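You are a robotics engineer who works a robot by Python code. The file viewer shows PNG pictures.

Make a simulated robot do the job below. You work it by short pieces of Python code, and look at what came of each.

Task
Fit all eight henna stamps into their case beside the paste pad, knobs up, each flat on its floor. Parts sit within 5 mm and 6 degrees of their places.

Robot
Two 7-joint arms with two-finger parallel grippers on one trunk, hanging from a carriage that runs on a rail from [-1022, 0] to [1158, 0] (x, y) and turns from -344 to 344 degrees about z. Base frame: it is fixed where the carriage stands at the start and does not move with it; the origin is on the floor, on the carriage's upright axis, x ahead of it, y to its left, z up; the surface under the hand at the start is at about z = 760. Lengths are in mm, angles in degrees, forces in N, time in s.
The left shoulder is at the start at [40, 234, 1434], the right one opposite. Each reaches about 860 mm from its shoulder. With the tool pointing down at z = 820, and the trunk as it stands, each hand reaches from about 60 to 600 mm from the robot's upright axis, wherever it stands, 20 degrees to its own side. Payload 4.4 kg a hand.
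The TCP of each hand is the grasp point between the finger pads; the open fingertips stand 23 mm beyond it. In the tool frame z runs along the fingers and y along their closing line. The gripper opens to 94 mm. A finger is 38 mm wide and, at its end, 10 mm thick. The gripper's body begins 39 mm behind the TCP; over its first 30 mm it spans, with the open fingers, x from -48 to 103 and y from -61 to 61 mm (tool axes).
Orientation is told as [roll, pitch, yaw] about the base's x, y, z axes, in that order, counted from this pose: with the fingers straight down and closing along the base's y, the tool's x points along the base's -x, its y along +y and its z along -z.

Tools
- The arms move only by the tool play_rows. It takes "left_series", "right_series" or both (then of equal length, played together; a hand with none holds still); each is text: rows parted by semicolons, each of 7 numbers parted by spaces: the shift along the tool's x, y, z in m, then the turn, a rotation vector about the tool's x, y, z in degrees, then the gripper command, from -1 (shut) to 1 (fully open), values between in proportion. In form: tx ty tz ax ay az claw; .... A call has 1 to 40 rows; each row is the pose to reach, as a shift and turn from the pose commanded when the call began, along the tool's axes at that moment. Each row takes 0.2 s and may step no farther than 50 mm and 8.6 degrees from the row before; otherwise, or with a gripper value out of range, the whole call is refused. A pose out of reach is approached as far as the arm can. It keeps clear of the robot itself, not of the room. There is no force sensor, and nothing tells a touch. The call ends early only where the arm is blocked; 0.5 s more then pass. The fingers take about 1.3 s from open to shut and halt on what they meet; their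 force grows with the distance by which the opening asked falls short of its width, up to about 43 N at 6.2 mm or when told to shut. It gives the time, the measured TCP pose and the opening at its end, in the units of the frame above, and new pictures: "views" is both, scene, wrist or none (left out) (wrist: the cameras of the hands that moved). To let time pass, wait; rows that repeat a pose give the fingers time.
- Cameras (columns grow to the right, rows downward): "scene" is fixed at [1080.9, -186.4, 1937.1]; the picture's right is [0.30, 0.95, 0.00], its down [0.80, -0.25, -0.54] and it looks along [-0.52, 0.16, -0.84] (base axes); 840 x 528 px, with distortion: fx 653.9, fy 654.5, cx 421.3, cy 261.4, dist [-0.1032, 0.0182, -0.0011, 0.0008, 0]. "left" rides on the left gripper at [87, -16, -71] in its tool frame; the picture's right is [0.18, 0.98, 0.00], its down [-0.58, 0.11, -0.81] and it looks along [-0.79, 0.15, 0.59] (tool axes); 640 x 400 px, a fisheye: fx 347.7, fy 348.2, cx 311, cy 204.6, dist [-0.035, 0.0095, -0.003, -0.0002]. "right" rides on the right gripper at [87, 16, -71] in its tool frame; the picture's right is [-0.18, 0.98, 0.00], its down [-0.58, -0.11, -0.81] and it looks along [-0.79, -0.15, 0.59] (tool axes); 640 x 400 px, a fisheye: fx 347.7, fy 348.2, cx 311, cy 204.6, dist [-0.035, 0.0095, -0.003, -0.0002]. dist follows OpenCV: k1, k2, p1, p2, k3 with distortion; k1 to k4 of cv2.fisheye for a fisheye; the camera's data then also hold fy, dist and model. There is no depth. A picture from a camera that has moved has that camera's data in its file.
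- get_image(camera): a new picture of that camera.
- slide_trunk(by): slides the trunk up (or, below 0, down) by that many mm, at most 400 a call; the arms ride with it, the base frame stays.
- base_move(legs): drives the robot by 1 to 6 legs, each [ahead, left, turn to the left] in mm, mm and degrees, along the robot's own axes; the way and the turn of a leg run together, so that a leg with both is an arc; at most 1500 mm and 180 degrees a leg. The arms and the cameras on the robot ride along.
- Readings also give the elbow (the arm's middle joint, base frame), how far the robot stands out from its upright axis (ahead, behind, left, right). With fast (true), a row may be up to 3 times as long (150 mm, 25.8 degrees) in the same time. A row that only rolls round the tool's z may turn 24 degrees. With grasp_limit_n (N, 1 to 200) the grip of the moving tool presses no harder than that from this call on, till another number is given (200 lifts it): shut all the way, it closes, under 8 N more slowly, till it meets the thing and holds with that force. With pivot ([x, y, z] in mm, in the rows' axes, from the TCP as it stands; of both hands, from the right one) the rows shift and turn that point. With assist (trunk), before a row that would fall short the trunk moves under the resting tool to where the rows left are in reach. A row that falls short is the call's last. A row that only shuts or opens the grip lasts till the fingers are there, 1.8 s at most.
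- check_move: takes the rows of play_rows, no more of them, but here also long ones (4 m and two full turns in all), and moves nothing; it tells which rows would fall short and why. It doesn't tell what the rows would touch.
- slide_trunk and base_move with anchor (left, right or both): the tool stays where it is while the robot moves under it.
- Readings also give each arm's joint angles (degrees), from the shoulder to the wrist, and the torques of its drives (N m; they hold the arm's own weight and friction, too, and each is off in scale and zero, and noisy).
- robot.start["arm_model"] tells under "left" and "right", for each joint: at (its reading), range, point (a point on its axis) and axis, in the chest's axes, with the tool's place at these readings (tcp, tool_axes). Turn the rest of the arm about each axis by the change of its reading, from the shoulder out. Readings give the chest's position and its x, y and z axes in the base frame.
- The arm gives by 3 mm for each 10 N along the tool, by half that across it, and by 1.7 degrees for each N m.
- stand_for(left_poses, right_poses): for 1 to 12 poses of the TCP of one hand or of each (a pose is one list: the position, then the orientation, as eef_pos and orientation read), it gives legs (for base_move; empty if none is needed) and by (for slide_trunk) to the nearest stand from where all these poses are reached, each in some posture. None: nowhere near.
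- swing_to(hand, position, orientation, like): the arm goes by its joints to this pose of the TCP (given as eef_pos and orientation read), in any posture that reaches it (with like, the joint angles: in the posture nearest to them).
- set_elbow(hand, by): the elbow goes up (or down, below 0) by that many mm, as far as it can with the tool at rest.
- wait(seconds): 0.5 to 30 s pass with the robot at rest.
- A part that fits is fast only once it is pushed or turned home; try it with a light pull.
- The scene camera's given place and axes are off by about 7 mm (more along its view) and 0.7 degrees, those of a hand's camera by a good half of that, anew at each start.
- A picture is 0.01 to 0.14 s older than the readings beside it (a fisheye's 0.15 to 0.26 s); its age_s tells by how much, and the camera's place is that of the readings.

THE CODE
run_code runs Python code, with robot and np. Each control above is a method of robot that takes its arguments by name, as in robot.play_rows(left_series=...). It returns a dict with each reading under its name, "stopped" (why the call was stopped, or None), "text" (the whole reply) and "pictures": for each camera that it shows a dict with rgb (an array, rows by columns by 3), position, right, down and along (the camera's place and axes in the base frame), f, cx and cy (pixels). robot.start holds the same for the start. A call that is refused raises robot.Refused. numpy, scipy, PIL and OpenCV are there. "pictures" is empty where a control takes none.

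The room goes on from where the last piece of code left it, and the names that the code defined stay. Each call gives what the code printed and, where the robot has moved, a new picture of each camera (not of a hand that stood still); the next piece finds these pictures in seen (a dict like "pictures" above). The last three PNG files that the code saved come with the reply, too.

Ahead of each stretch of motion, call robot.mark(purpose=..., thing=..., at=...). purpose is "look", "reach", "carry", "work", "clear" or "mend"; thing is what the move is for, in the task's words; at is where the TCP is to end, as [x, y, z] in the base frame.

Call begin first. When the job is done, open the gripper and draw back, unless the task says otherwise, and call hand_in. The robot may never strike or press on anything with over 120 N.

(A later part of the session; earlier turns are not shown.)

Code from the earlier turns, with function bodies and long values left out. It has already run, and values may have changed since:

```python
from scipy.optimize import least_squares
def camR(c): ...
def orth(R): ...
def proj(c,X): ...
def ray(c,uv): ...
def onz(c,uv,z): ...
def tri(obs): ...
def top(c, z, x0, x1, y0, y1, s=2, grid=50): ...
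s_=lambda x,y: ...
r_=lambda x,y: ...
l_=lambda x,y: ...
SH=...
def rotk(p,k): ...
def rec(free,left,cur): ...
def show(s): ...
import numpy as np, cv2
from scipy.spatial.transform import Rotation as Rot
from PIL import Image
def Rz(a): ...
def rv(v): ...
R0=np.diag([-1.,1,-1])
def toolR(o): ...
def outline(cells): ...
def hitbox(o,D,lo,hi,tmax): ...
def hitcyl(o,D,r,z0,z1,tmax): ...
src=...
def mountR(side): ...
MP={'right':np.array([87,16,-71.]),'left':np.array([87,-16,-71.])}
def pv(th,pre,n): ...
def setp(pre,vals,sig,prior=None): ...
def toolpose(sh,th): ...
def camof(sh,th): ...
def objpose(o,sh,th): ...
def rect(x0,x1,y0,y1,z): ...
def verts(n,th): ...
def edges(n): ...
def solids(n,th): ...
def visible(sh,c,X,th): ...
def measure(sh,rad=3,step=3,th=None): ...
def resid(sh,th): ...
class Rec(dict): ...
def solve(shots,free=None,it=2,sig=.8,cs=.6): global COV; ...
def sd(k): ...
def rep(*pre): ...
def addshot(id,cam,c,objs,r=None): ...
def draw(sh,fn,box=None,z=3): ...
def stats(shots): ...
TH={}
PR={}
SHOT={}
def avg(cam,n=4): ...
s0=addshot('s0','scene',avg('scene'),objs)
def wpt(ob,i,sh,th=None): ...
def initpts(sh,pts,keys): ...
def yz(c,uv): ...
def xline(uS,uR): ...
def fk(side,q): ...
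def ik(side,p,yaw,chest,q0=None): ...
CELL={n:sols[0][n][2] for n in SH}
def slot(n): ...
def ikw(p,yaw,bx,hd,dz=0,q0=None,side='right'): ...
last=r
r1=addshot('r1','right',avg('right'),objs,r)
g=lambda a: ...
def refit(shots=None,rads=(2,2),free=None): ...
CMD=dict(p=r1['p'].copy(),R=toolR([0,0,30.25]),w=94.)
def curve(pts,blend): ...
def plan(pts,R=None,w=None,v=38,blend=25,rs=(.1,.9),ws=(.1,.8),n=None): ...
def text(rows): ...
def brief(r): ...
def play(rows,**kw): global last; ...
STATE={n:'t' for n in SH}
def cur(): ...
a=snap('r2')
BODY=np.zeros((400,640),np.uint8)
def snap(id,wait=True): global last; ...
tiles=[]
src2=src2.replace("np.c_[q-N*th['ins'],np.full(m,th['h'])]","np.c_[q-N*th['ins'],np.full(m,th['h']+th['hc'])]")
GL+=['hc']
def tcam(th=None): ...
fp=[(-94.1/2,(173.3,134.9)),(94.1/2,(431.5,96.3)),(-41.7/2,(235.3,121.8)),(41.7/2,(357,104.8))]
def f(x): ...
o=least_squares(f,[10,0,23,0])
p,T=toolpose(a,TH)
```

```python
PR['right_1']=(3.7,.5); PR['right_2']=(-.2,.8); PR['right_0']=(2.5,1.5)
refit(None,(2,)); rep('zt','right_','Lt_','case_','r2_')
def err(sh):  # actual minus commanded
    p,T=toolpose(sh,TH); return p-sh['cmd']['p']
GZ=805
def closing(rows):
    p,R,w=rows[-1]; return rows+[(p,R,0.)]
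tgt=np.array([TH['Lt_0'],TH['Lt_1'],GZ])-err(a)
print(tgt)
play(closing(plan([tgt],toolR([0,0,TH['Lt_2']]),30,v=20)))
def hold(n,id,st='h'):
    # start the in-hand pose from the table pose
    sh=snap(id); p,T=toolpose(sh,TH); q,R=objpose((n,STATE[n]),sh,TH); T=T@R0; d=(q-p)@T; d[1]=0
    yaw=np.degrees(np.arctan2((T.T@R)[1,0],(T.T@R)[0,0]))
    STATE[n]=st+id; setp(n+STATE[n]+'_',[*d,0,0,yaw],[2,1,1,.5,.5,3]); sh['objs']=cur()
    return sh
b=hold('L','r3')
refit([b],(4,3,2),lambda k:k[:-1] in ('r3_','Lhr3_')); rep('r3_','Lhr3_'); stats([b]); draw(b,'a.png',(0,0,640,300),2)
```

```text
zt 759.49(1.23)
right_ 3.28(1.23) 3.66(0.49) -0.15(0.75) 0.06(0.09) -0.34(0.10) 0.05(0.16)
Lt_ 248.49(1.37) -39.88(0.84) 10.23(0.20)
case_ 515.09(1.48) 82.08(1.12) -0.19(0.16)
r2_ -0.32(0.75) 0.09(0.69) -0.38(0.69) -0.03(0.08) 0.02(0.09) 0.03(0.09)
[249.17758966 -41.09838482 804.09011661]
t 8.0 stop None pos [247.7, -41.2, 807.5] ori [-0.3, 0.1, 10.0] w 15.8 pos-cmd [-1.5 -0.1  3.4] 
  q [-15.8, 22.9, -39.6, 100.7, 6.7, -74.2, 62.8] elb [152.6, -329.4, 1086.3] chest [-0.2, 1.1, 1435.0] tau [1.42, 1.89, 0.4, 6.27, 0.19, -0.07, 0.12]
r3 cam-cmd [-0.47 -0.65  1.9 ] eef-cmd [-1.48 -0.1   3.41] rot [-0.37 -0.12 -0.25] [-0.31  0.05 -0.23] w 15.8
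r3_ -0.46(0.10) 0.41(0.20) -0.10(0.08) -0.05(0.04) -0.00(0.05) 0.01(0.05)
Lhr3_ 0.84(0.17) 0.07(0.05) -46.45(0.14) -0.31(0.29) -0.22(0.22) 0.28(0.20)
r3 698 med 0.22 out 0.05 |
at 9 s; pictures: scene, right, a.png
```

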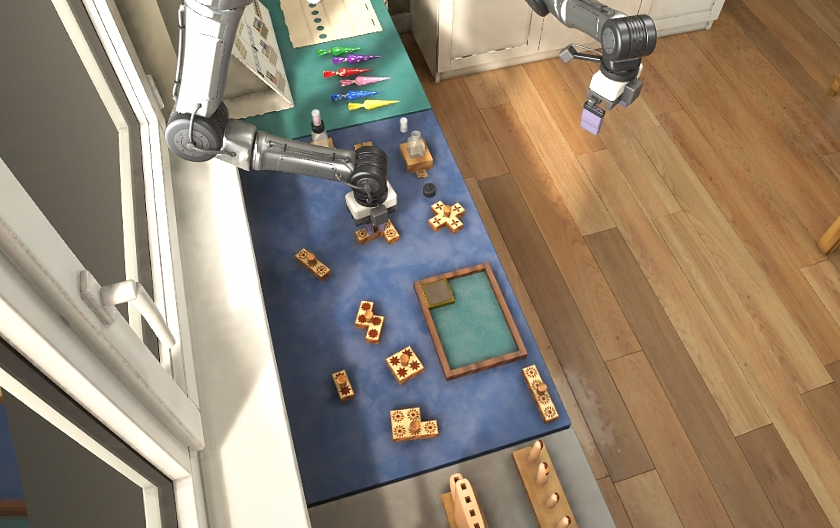

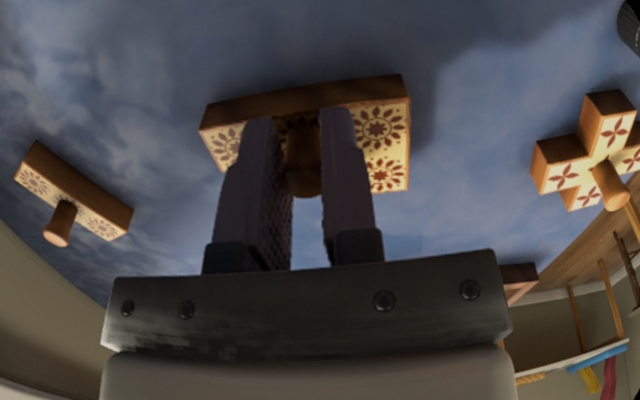

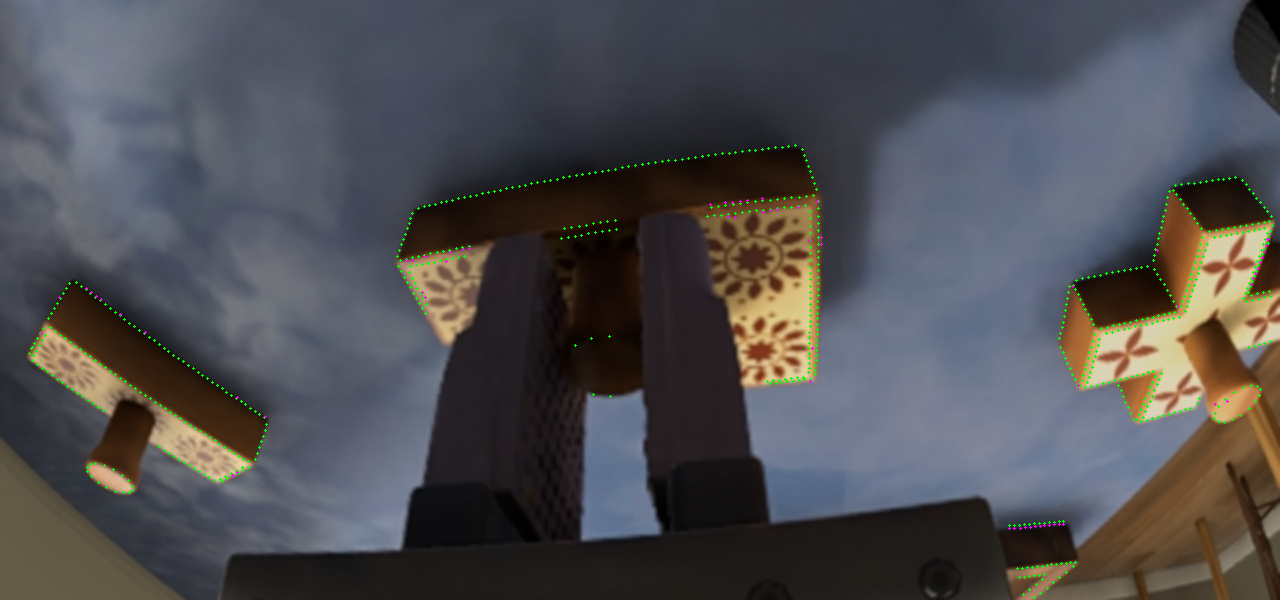

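```python
def slotpose(n):
    return slot(n)+[0,0,TH['zt']+TH['fz']], TH['case_2']+90*ROT.get(n,0)
ROT={}
def tool_for(n,pos,yaw,level=False):
    # tool pose that puts the held piece at pos,yaw
    d=pv(TH,n+STATE[n]+'_',6); Rp=(rv([d[3],d[4],0]) if level else np.eye(3))@Rz(d[5]); T=Rz(yaw)@Rp.T
    return pos-T@d[:3], T@R0
pos,yaw=slotpose('L'); p,R=tool_for('L',pos+[0,0,17],yaw); print(p)
robot.mark(purpose='carry',thing='L-shaped henna stamp',at=[float(x) for x in p-[0,0,17]])
c0=CMD['p']
play(plan([[c0[0],c0[1],852],[p[0],p[1],852],p],R,blend=[30,18],rs=(.15,.85)))
def reshoot(n,id):
    old=STATE[n]; STATE[n]='h'+id; d=pv(TH,n+old+'_',6); setp(n+STATE[n]+'_',d,[.5,.3,.3,.6,.6,.6])
    sh=snap(id); refit([sh],(5,4,3,2),lambda k:k[:-1] in (id+'_',n+STATE[n]+'_')); rep(id+'_',n+STATE[n]+'_'); stats([sh]); return sh
c=reshoot('L','r4'); draw(c,'a.png',(0,0,640,300),2)
```

```text
[430.69207883 110.18555485 831.46866307]
t 11.4 stop None pos [431.8, 108.7, 832.5] ori [-0.2, 0.3, -0.3] w 0.0 pos-cmd [ 1.1 -1.5  1. ] 
  q [13.1, 8.5, -33.8, 74.2, 14.4, -81.1, 60.2] elb [267.6, -161.0, 1076.2] chest [0.4, 1.1, 1433.6] tau [12.43, -1.87, 1.36, 6.51, 0.24, -0.23, 0.19]
r4 cam-cmd [ 2.39 -0.66  1.32] eef-cmd [ 0.81 -1.19  1.13] rot [-0.2   0.18  0.13] [-0.1   0.3   0.17] w 0.0
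r4_ 0.29(0.08) -0.74(0.10) -0.01(0.12) -0.00(0.05) 0.02(0.06) 0.02(0.03)
Lhr4_ 0.77(0.35) 0.06(0.17) -46.53(0.28) -0.24(0.53) -0.45(0.56) 0.80(0.43)
r4 774 med 0.46 out 0.16 |
at 12 s; pictures: scene, right, a.png
```

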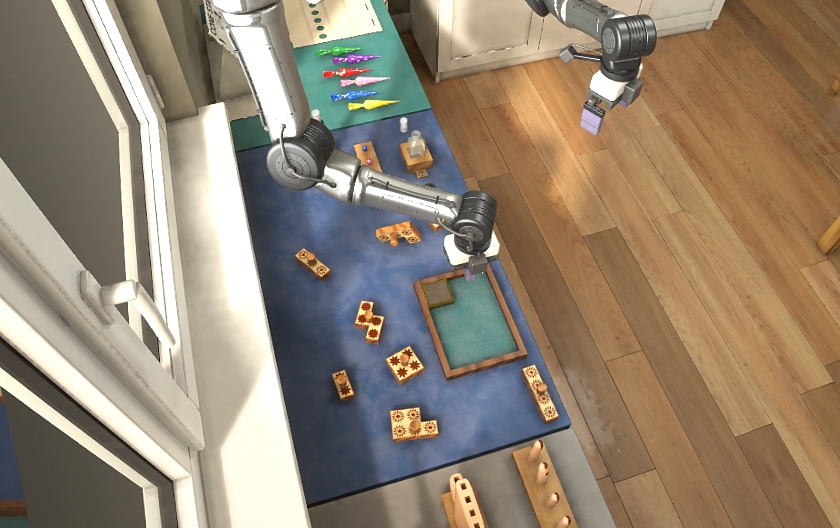

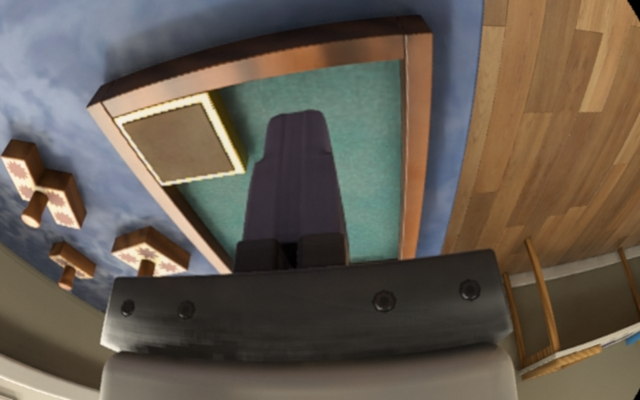

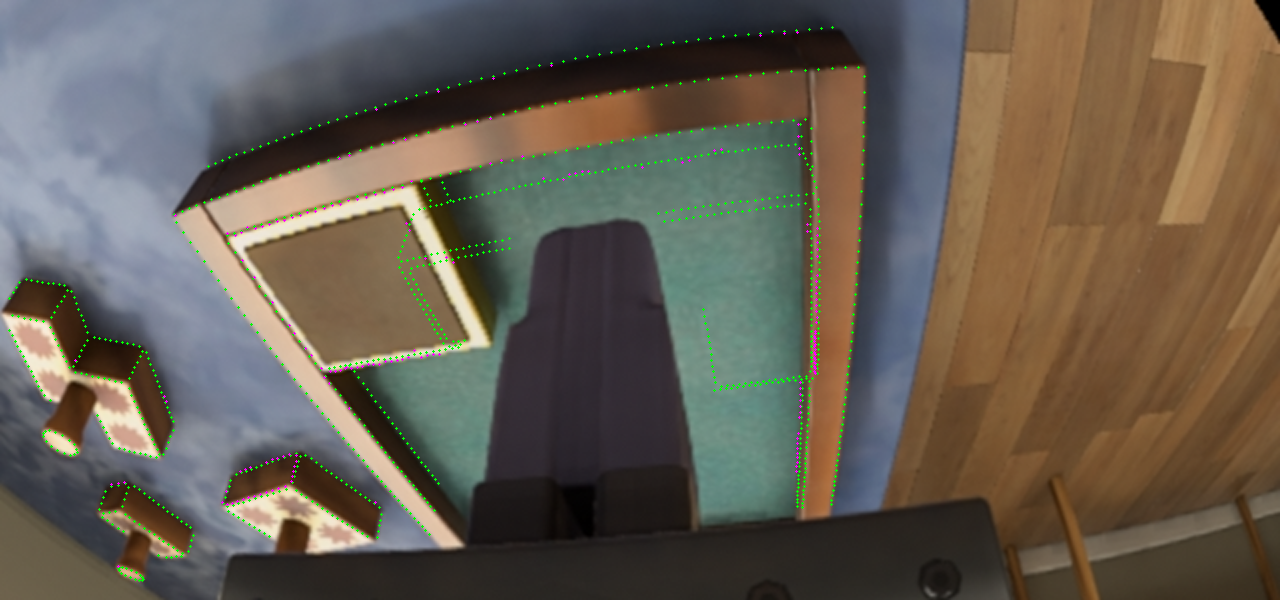

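```python
sc=avg('scene',6)
Image.fromarray(sc['rgb'][195:275,350:470].astype(np.uint8)).resize((1200,800),Image.BICUBIC).save('a.png')
im=np.clip((b['im'][60:230,190:420]/255)**.55*255,0,255).astype(np.uint8)
Image.fromarray(im).resize((1380,1020),Image.BICUBIC).save('b.png')
im=np.clip((b['im'][130:260,0:150]/255)**.7*255,0,255).astype(np.uint8)
Image.fromarray(im).resize((1200,1040),Image.BICUBIC).save('c.png')
```

```text
at 12 s; pictures: a.png, b.png, c.png
```

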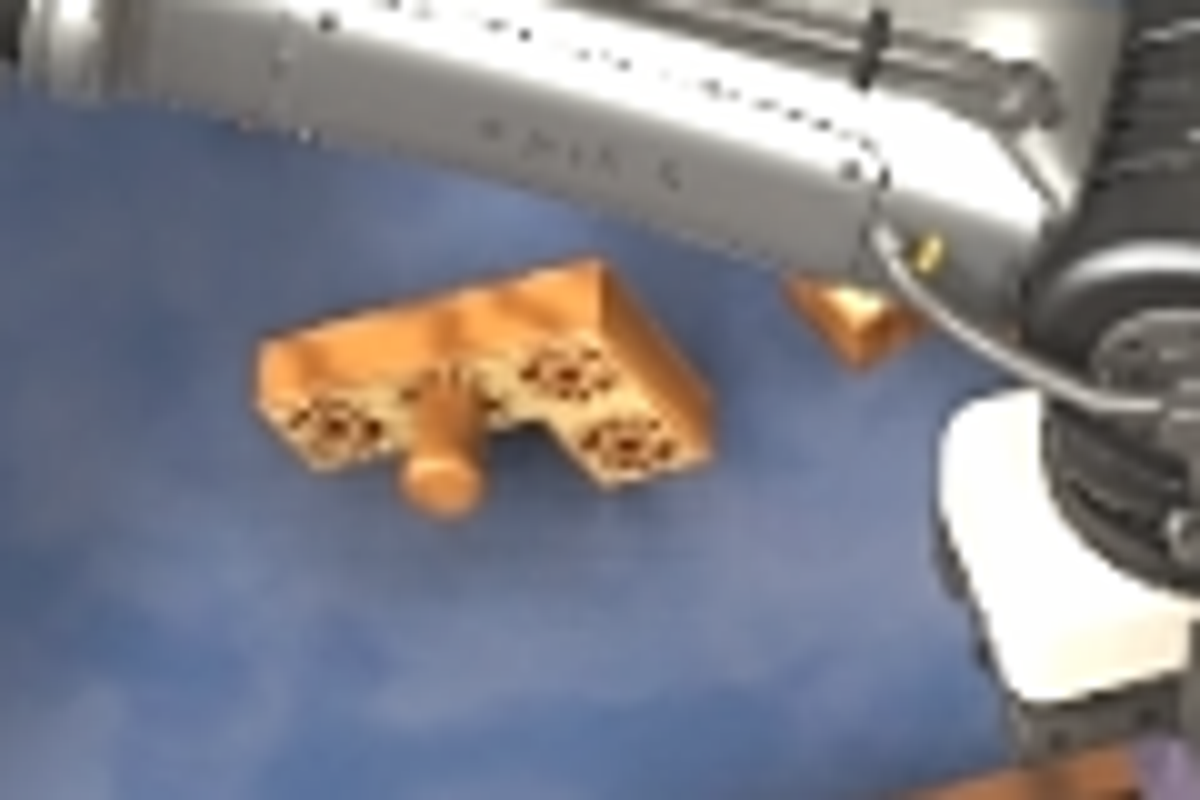

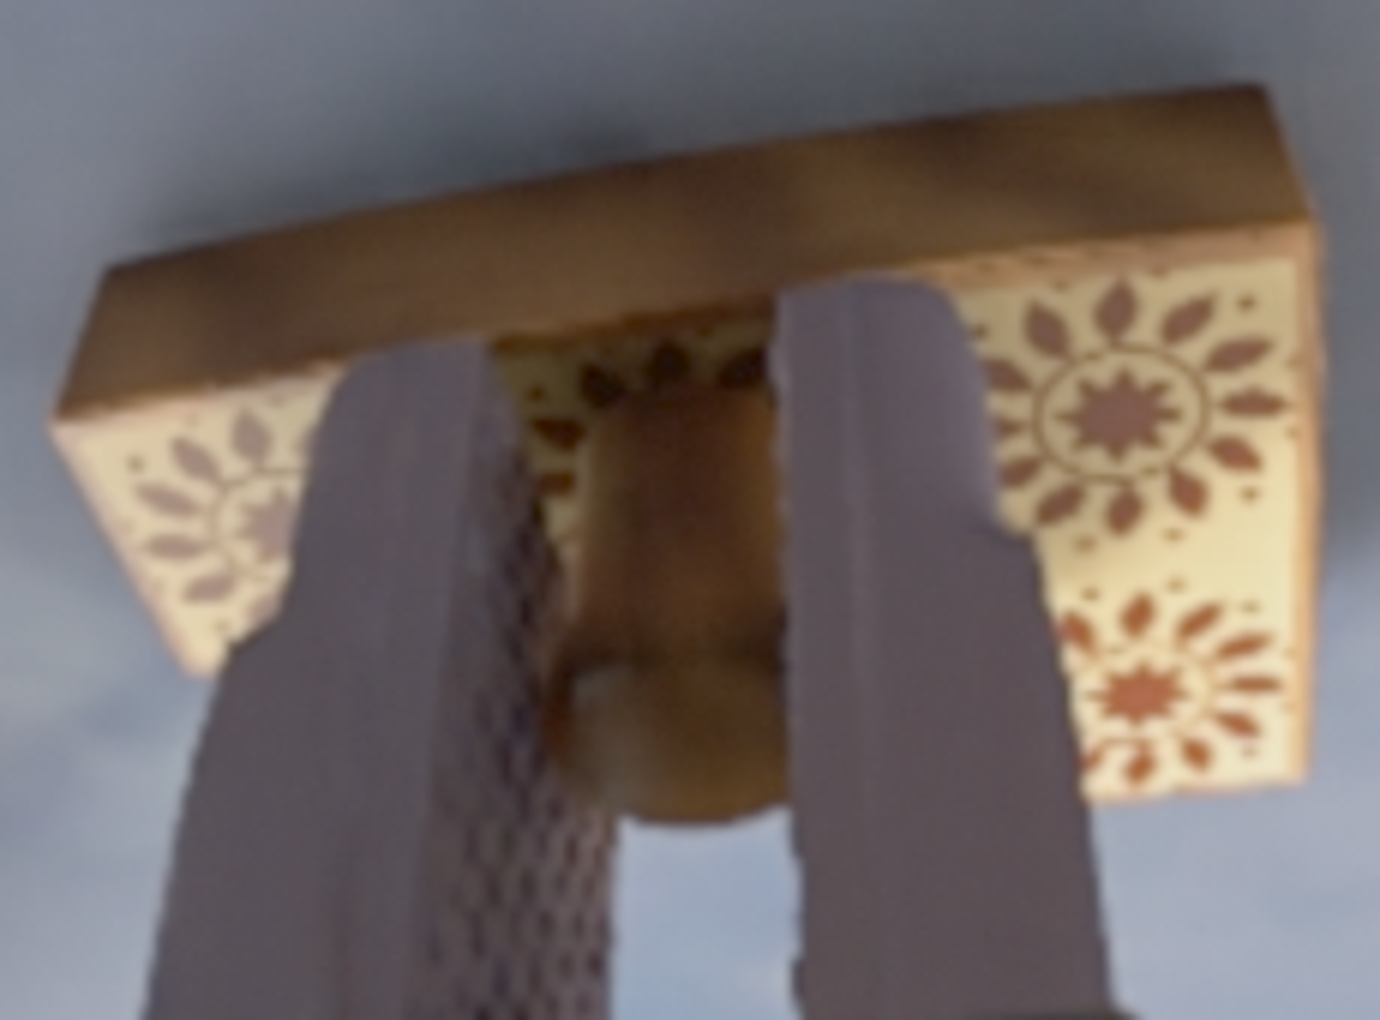

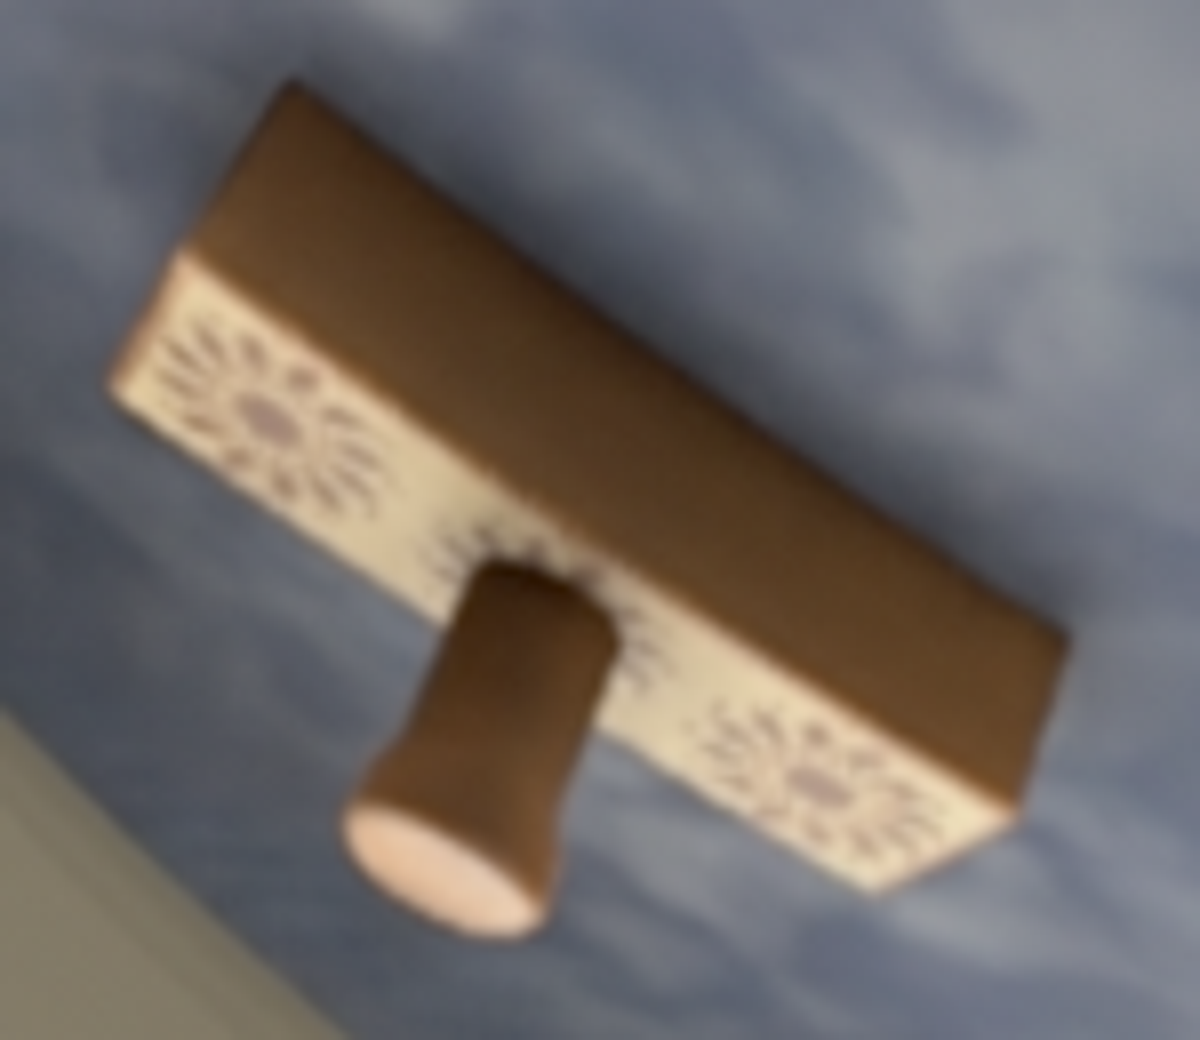

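```python
c['objs']=[o for o in c['objs'] if o[0]!='L']
src2=src2.replace("    if st[0]=='h':","    if st[0]=='f':\n        d=pv(th,n+st+'_',6); return d[:3],Rz(d[5])@rv([0,d[4],0])@rv([d[3],0,0])\n    if st[0]=='h':"); exec(src2)
refit([c],(4,3,2),lambda k:k[:-1]=='r4_'); refit(None,(3,2,2)); rep(*GL,'r4_'); stats(SHOT.values())
draw(c,'b.png',(0,0,640,300),2)
cS=camof(s0,TH); h=TH['h']+.3
pts=[((0,-28,h),(338,427)),((0,28,h),(565,376)),((28,28,h),(628,446)),((0,0,h+24),(443,487)),((-13,-41,h),(260,400)),((13,-41,h),(320,468)),((-13,41,h),(603,325)),((41,41,h),(712,458)),((41,15,h),(610,487)),((13,15,h),(548,422)),((-13,-41,0),(260,345)),((-13,41,0),(603,260)),((41,41,0),(715,405))]
Xl=np.array([p for p,_ in pts],float); U=np.array([u for _,u in pts])/10+[350-.45,195-.45]
def pose6(d): return d[:3],Rz(d[5])@rv([0,d[4],0])@rv([d[3],0,0])
VL=verts('L',TH)
def f(d):
    p,R=pose6(d); return np.r_[(proj(cS,Xl@R.T+p)-U).ravel(),((VL@R.T+p)[:,2].min()-TH['zt'])]
for t0 in (60,90,120):
    o=least_squares(f,[270,0,790,0,t0,0]); p,R=pose6(o.x); print(o.x.round(1),o.cost); 
W=VL@R.T+p; print(W[:12].round(1)); print('knob top',(R@[0,0,h+24]+p).round(1),'lowest',W[12:28,2].min(),'axis',R[:,2],'com',R@[7,7,9]+p)
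STATE['L']='f1'; setp('Lf1_',o.x,[10,10,3,10,10,10])
s1=addshot('s1','scene',sc,cur()); measure(s1,2); draw(s1,'a.png',(280,190,580,460),4); del SHOT['s1']
```

```text
pitch 27.92(0.08)
gap 0.87(0.06)
h 17.33(0.12)
zt 759.22(0.80)
kr 8.26(0.24)
kz 23.97(0.29)
ix 98.57(0.25)
iy 70.84(0.16)
wt 11.35(0.07)
rz 21.18(0.21)
fz 8.77(0.45)
padx -43.29(0.76)
pady -14.67(0.40)
pz 21.67(0.78)
bscene -0.01(0.07)
bright 0.19(0.03)
bleft 0.15(0.07)
case_ 515.20(1.10) 82.83(0.78) -0.07(0.13)
scene_ -4.57(3.15) -1.11(3.60) -7.95(3.41) 0.02(0.16) 0.07(0.15) 0.15(0.13)
right_ 3.09(1.01) 3.63(0.44) -0.27(0.61) 0.02(0.06) -0.34(0.07) -0.05(0.13)
left_ -0.60(1.59) 1.61(1.34) -2.79(1.39) 0.09(0.16) -0.14(0.18) -0.32(0.16)
ins 1.69(0.05)
insm 0.39(0.09)
hc 0.64(0.07)
r4_ 0.37(0.56) -0.38(0.54) 0.05(0.46) 0.04(0.07) -0.00(0.08) 0.00(0.07)
s0 715 med 0.14 out 0.03 | r0 536 med 0.13 out 0.01 | l0 481 med 0.14 out 0.01 | r1 603 med 0.12 out 0.01 | r2 867 med 0.21 out 0.08 | r3 696 med 0.25 out 0.04 | r4 785 med 0.26 out 0.09 | 
[270.6   3.2 789.5  89.2  63.9  68.1] 2.087551940381579
[270.6   3.2 789.5  89.2  63.9  68.1] 2.0875519403810854
[270.6   3.2 789.5 629.2 116.1 608.1] 2.0875519403820983
[[271.4 -42.8 783.3]
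 [275.7 -32.1 759.8]
 [293.7  14.7 784.4]
 [298.2  26.1 759.3]
 [306.7  48.  770.8]
 [297.8  25.9 819.4]
 [255.2 -36.5 783.2]
 [259.5 -25.8 759.7]
 [277.5  21.  784.3]
 [282.1  32.4 759.2]
 [290.5  54.3 770.7]
 [281.6  32.2 819.3]]
knob top [309.4 -11.9 789.8] lowest 781.5055043702505 axis [ 0.93231786 -0.36159218  0.00587386] com [282.37246973   8.65831236 786.36153643]
at 12 s; pictures: b.png, a.png
```

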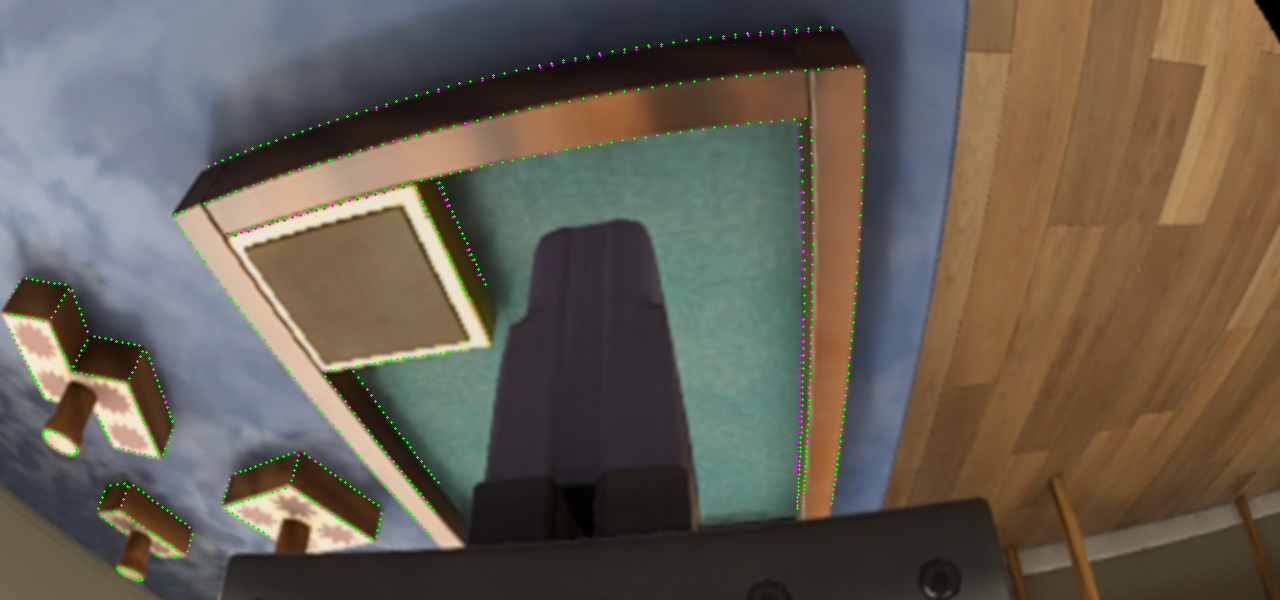

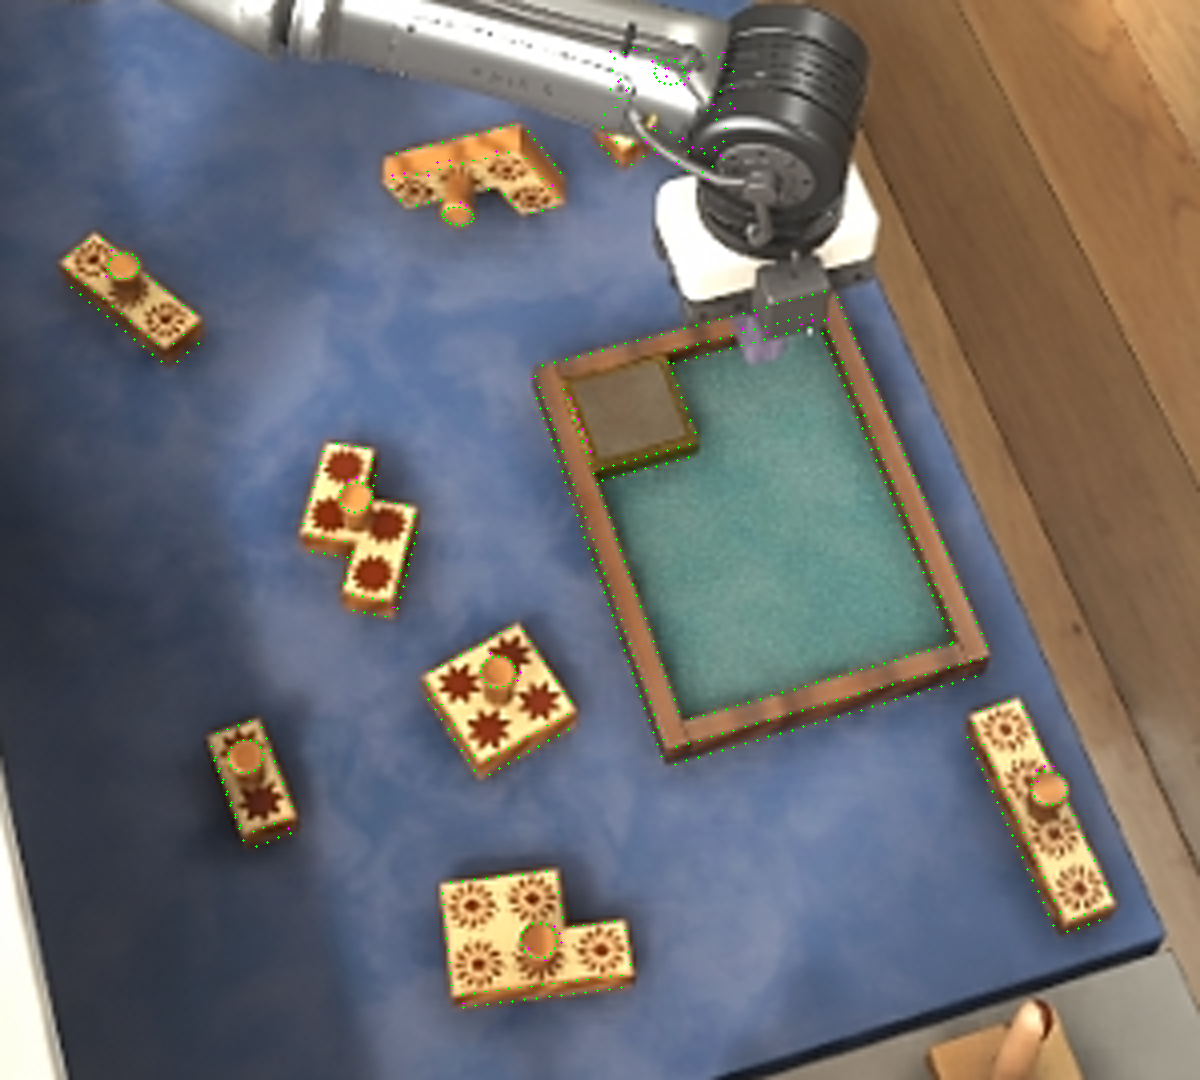

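```python
pL,RL=pose6(pv(TH,'Lf1_',6)); ax=RL[:,2].copy(); ax[2]=0; ax/=np.linalg.norm(ax); tt_=np.array([-ax[1],ax[0],0]); hinge=np.array([pL[0],pL[1],0])
yawp=np.degrees(np.arctan2(ax[1],ax[0])); print(yawp)
def pp(x,z): return hinge+(x+17)*ax+26*tt_+[0,0,z]
robot.mark(purpose='mend',thing='L-shaped henna stamp that fell on its edge',at=[float(x) for x in pp(-9,829)])
C0=dict(CMD)
rows=plan([pp(55,828),pp(25,825.5)],toolR([0,0,yawp]),blend=25,rs=(0,.75))
Rp=rows[-1][1]
rows+=[(pp(x,z),Rp,0.) for x,z in ((19,825.5),(13,827),(7,828.3),(1,829),(-5,829),(-9,829))]
CMD.update(p=rows[-1][0],R=Rp,w=0.)
kn=hinge-30.3*ax
rows+=plan([pp(-9,852),[kn[0],kn[1],852]],toolR([0,0,5]),40,blend=20,rs=(.3,1),ws=(.3,1),v=25)
CMD.update(C0); print(len(rows),robot.check_move(right_series=text(rows))['text'])
play(rows)
STATE['L']='t2'; setp('Lt2_',[kn[0],kn[1],5],[30,30,30])
d=snap('r5'); measure(d,3); draw(d,'a.png',(0,0,640,300),2)
```

```text
-21.198393001073725
20 every row is in reach
t 16.2 stop None pos [241.8, 15.2, 851.8] ori [-0.3, -0.2, 5.0] w 40.3 pos-cmd [-0.5  1.1 -0.2] 
  q [-13.0, 17.5, -41.0, 106.0, 4.0, -84.9, 68.7] elb [149.6, -289.6, 1073.3] chest [-0.8, -0.8, 1435.0] tau [2.8, -0.28, 0.1, 6.98, 0.26, -0.09, 0.14]
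r5 cam-cmd [0.21 1.18 0.46] eef-cmd [-0.23  1.16 -0.2 ] rot [-0.23 -0.14 -0.03] [-0.18 -0.22 -0.1 ] w 40.3
at 17 s; pictures: scene, right, a.png
```

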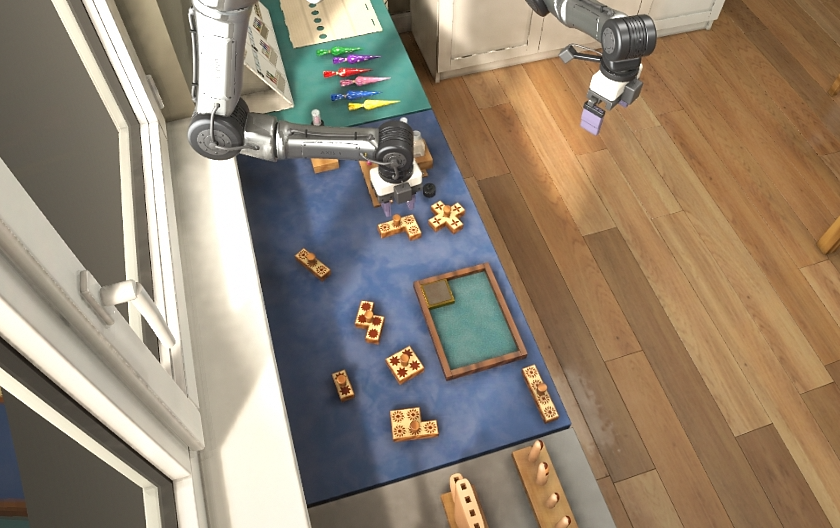

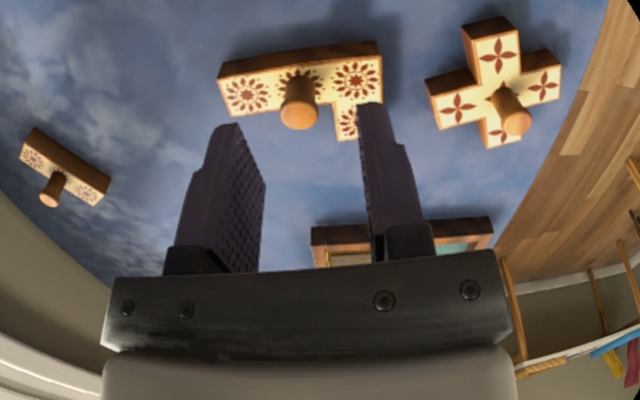

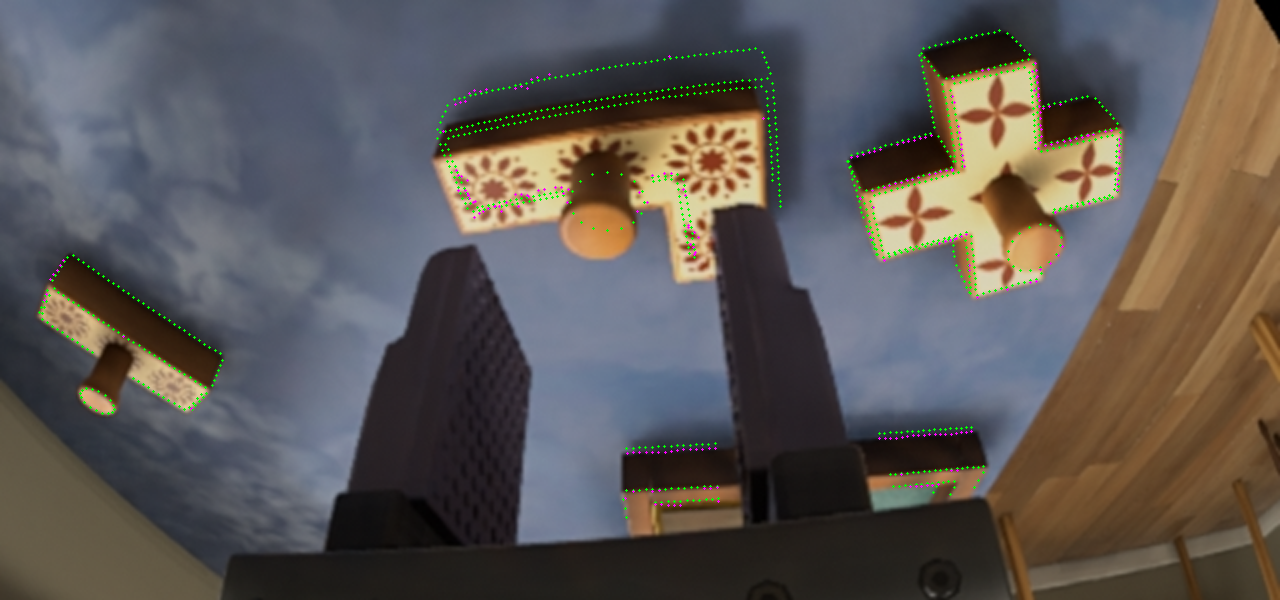

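```python
src2=src2.replace("rect(-ix-w,ix+w,-iy-w,iy+w,0)","rect(-ix-w,ix+w,-iy-w,iy+w,th['cb'])"); exec(src2); TH['cb']=0.;PR['cb']=(0,1.5);GL+=['cb']
initpts(d,[(('L','t2'),'k',(299,115)),(('L','t2'),0,(216.5,78.5)),(('L','t2'),5,(382,55.5))],['Lt2_0','Lt2_1','Lt2_2'])
refit([d],(4,3,2),lambda k:k[:-1] in('r5_','Lt2_')); refit(None,(3,2)); rep(*GL,'r5_','Lt2_'); stats(SHOT.values()); print(err(d))
GZ=TH['zt']+TH['h']+TH['hc']+23+2.5
tgt=np.array([TH['Lt2_0'],TH['Lt2_1'],GZ])-err(d)-[0,0,.7]; print(tgt)
robot.mark(purpose='reach',thing='L-shaped henna stamp',at=[float(x) for x in tgt])
play(closing(plan([tgt],toolR([0,0,TH['Lt2_2']]),30,v=20)),grasp_limit_n=15)
b=hold('L','r6')
refit([b],(4,3,2),lambda k:k[:-1] in ('r6_','Lhr6_')); rep('r6_','Lhr6_'); stats([b]); draw(b,'a.png',(100,20,540,260),3)
```

```text
[250.47  11.59   3.14] [ 0.6  0.2  0.2 -0.4 -0.9 -0. ]
pitch 27.92(0.07)
gap 0.87(0.04)
h 17.36(0.11)
zt 759.31(0.77)
kr 8.29(0.20)
kz 23.96(0.27)
ix 98.55(0.24)
iy 70.80(0.15)
wt 11.37(0.07)
rz 21.33(0.20)
fz 8.95(0.45)
padx -43.26(0.76)
pady -14.68(0.39)
pz 21.78(0.77)
bscene -0.01(0.07)
bright 0.18(0.03)
bleft 0.14(0.07)
case_ 515.13(1.09) 82.89(0.77) -0.07(0.13)
scene_ -4.39(3.10) -1.11(3.56) -8.23(3.37) 0.03(0.16) 0.09(0.15) 0.15(0.13)
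right_ 3.13(1.01) 3.62(0.44) -0.25(0.61) 0.00(0.05) -0.35(0.06) -0.05(0.12)
left_ -0.61(1.58) 1.51(1.34) -2.97(1.39) 0.07(0.16) -0.13(0.18) -0.32(0.16)
ins 1.67(0.04)
insm 0.38(0.08)
hc 0.59(0.06)
cb 1.57(0.35)
r5_ 0.14(0.43) -0.17(0.45) -0.41(0.40) -0.00(0.06) 0.04(0.07) 0.03(0.06)
Lt2_ 250.30(1.05) 11.03(0.60) 3.41(0.17)
s0 715 med 0.13 out 0.03 | r0 535 med 0.13 out 0.01 | l0 480 med 0.14 out 0.01 | r1 604 med 0.12 out 0.01 | r2 868 med 0.20 out 0.05 | r3 687 med 0.24 out 0.03 | r4 786 med 0.23 out 0.08 | r5 863 med 0.22 out 0.05 | 
[ 0.13054653  0.61121733 -0.3237116 ]
[250.16489426  10.4172587  802.38314331]
t 19.7 stop None pos [248.4, 11.2, 802.0] ori [-0.3, 0.1, 3.2] w 16.9 pos-cmd [-1.8  0.8 -0.4] 
  q [-11.9, 15.8, -40.0, 95.5, 4.1, -76.5, 68.4] elb [146.0, -277.5, 1071.5] chest [-0.8, -0.8, 1435.0] tau [3.06, -0.64, -0.2, 6.5, 0.18, -0.08, 0.14]
r6 cam-cmd [-0.06  0.65 -2.16] eef-cmd [-1.76  0.78 -0.38] rot [-0.41 -0.03 -0.15] [-0.31  0.08 -0.21] w 16.9
r6_ 0.18(0.10) 0.41(0.11) -0.02(0.09) 0.04(0.03) -0.08(0.06) 0.04(0.05)
Lhr6_ 0.88(0.17) 0.29(0.05) -42.36(0.14) -0.32(0.27) -0.09(0.23) 0.03(0.19)
r6 764 med 0.23 out 0.04 |
at 20 s; pictures: scene, right, a.png
```

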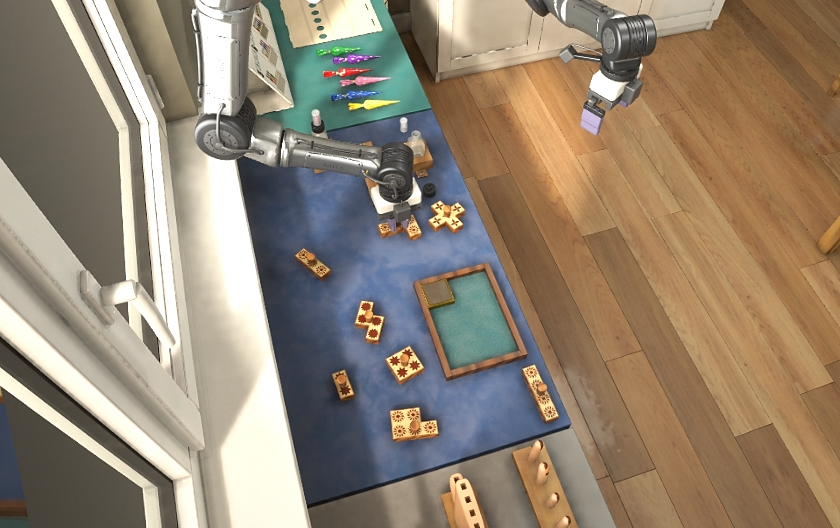

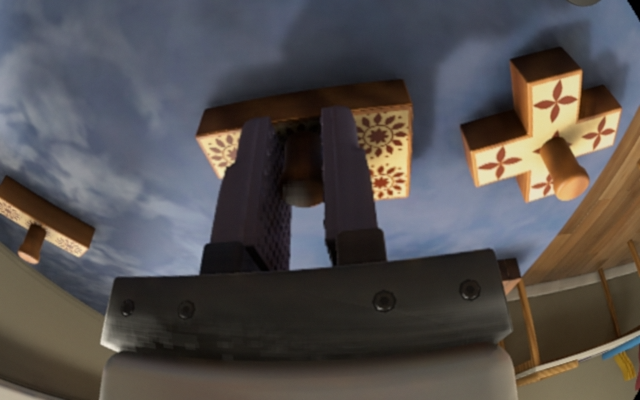

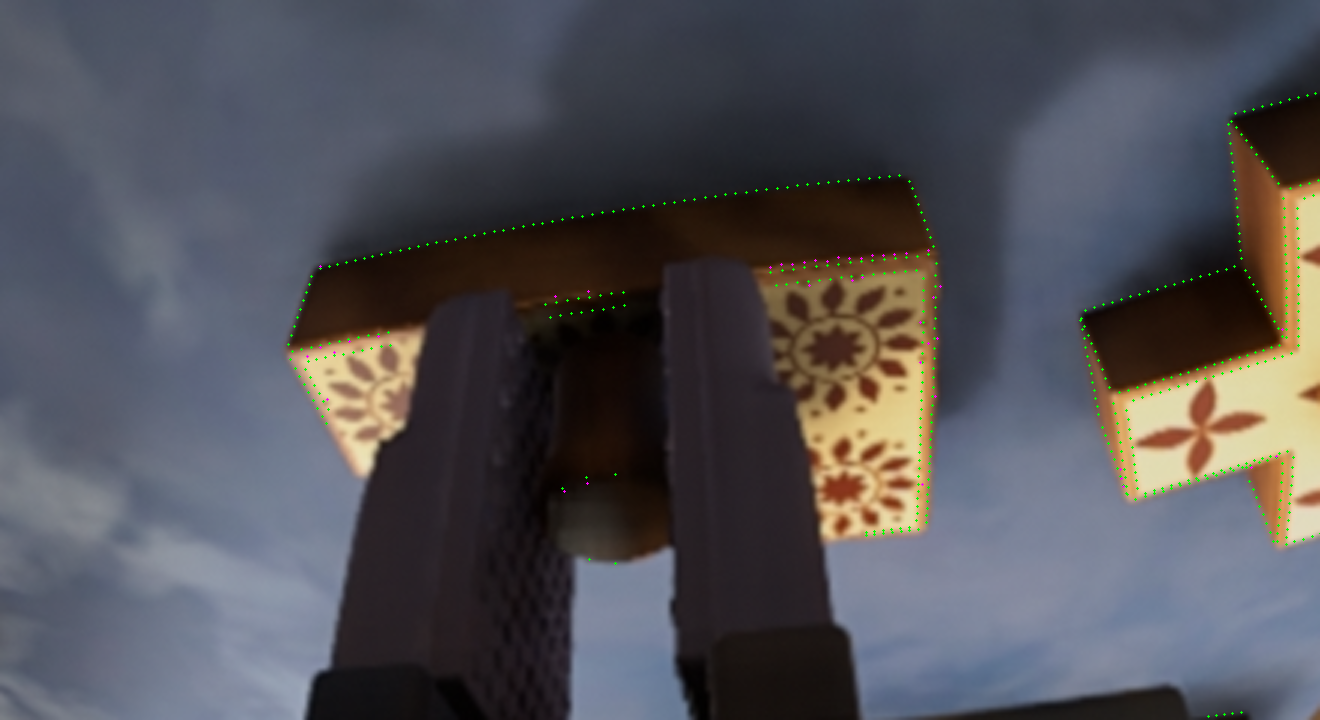

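```python
pos,yaw=slotpose('L'); p,R=tool_for('L',pos,yaw)
robot.mark(purpose='carry',thing='L-shaped henna stamp',at=[float(x) for x in p])
play(plan([CMD['p']+[0,0,12]],v=8))
c=reshoot('L','r7'); draw(c,'a.png',(100,20,540,260),3)
```

```text
t 21.1 stop None pos [249.1, 10.7, 814.5] ori [-0.3, 0.1, 3.2] w 16.9 pos-cmd [-1.1  0.3  0.1] 
  q [-12.3, 16.1, -39.8, 98.2, 4.1, -78.8, 68.5] elb [146.3, -280.7, 1072.8] chest [-0.8, -0.7, 1435.0] tau [3.06, -0.66, 0.04, 6.5, 0.21, -0.23, 0.11]
r7 cam-cmd [-0.87  1.31  0.27] eef-cmd [-1.06  0.08 -0.18] rot [-0.37 -0.12 -0.27] [-0.31  0.08 -0.21] w 16.9
r7_ 0.13(0.10) 1.66(0.12) -0.27(0.10) 0.03(0.03) -0.05(0.07) 0.11(0.04)
Lhr7_ 0.97(0.16) 0.23(0.05) -42.44(0.13) -0.58(0.28) -0.38(0.24) -0.04(0.19)
r7 762 med 0.25 out 0.04 |
at 22 s; pictures: scene, right, a.png
```

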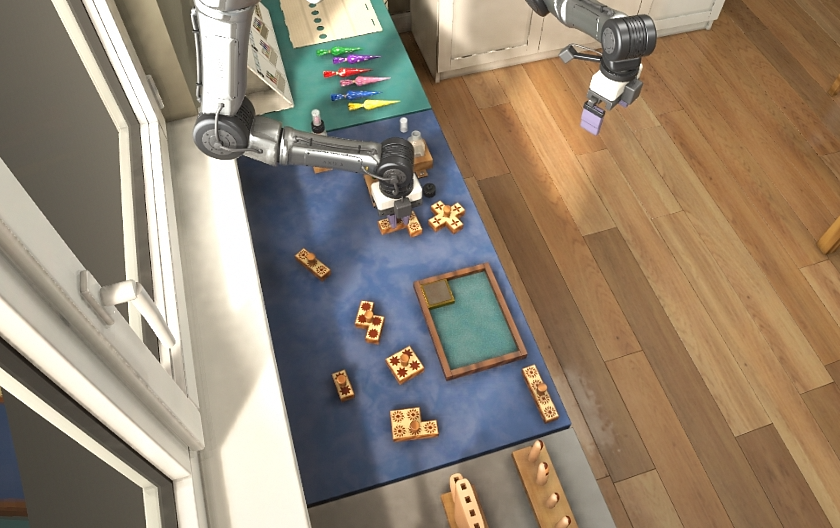

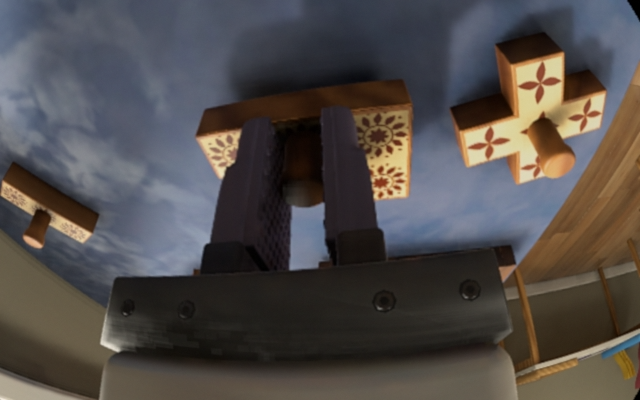

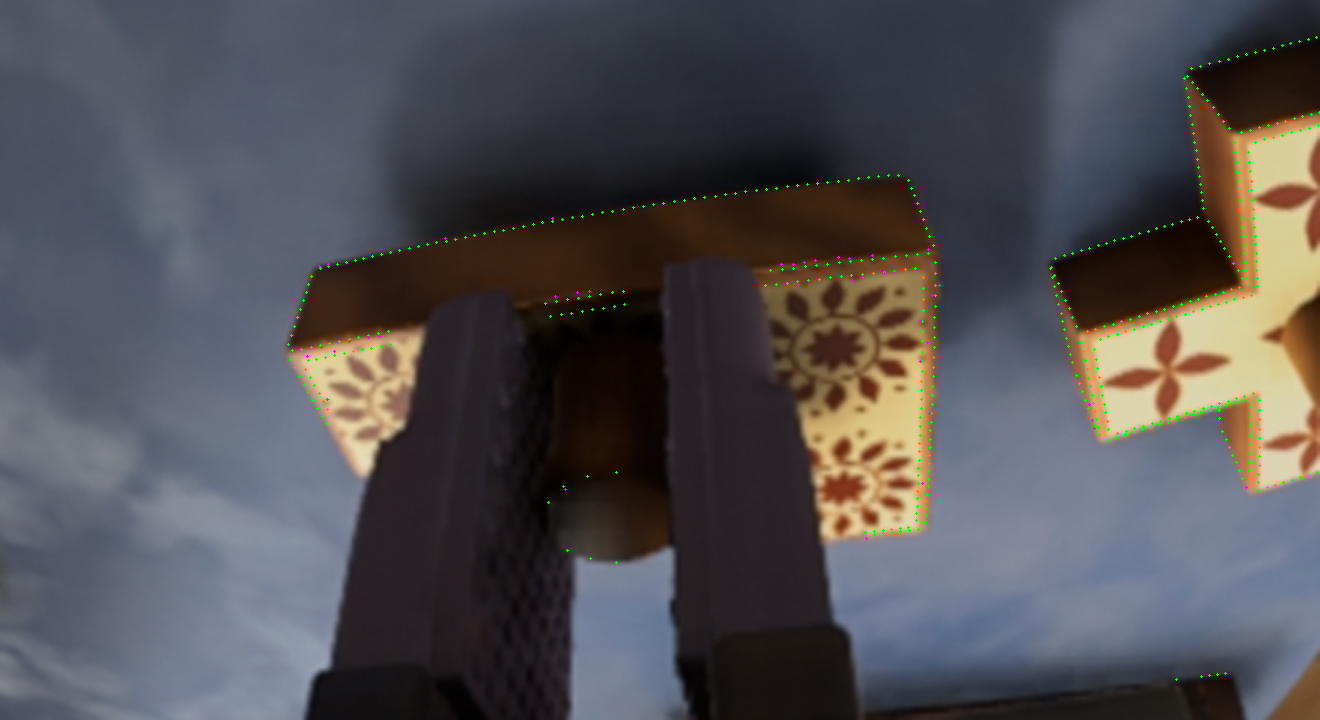

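```python
def incase(n,sh,st=None):
    p,R=objpose((n,st or STATE[n]),sh,TH); pc,Rc=objpose(('case',''),sh,TH)
    q=Rc.T@(p-pc); e=Rot.from_matrix(Rc.T@R).as_euler('xyz',degrees=True); a,b=CELL[n]
    return np.r_[q-[(a-3)*TH['pitch'],(b-2)*TH['pitch'],TH['fz']],e[0],e[1],e[2]-90*ROT.get(n,0)]
pos,yaw=slotpose('L'); p,R=tool_for('L',pos+[0,0,17],yaw); print(p)
c0=CMD['p']
play(plan([[c0[0],c0[1],842],[p[0],p[1],842],p],R,blend=[18,14],rs=(.15,.85),v=30))
c=reshoot('L','r8'); draw(c,'a.png',(60,0,500,280),3); print(incase('L',c).round(2))
```

```text
[430.45382462 110.67089197 827.69964017]
t 24.5 stop None pos [429.6, 113.0, 828.9] ori [-0.3, 0.3, 0.1] w 16.9 pos-cmd [-0.9  2.3  1.2] 
  q [13.4, 7.9, -34.1, 72.7, 14.2, -80.2, 60.0] elb [264.5, -156.0, 1076.9] chest [-0.8, -0.7, 1434.8] tau [12.83, -2.36, 1.05, 6.99, 0.11, -0.08, 0.12]
r8 cam-cmd [ 0.5   2.1  -1.19] eef-cmd [-0.75  2.33  1.2 ] rot [-0.29  0.11 -0.02] [-0.3   0.3   0.13] w 16.9
r8_ 0.26(0.09) -0.18(0.11) -0.08(0.13) 0.03(0.05) -0.01(0.06) 0.01(0.04)
Lhr8_ 1.10(0.16) 0.24(0.05) -42.39(0.13) -0.42(0.28) -0.21(0.23) -0.06(0.19)
r8 844 med 0.27 out 0.09 | 
[ 0.16  1.11 16.98 -0.68 -0.02  0.04]
at 25 s; pictures: scene, right, a.png
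```

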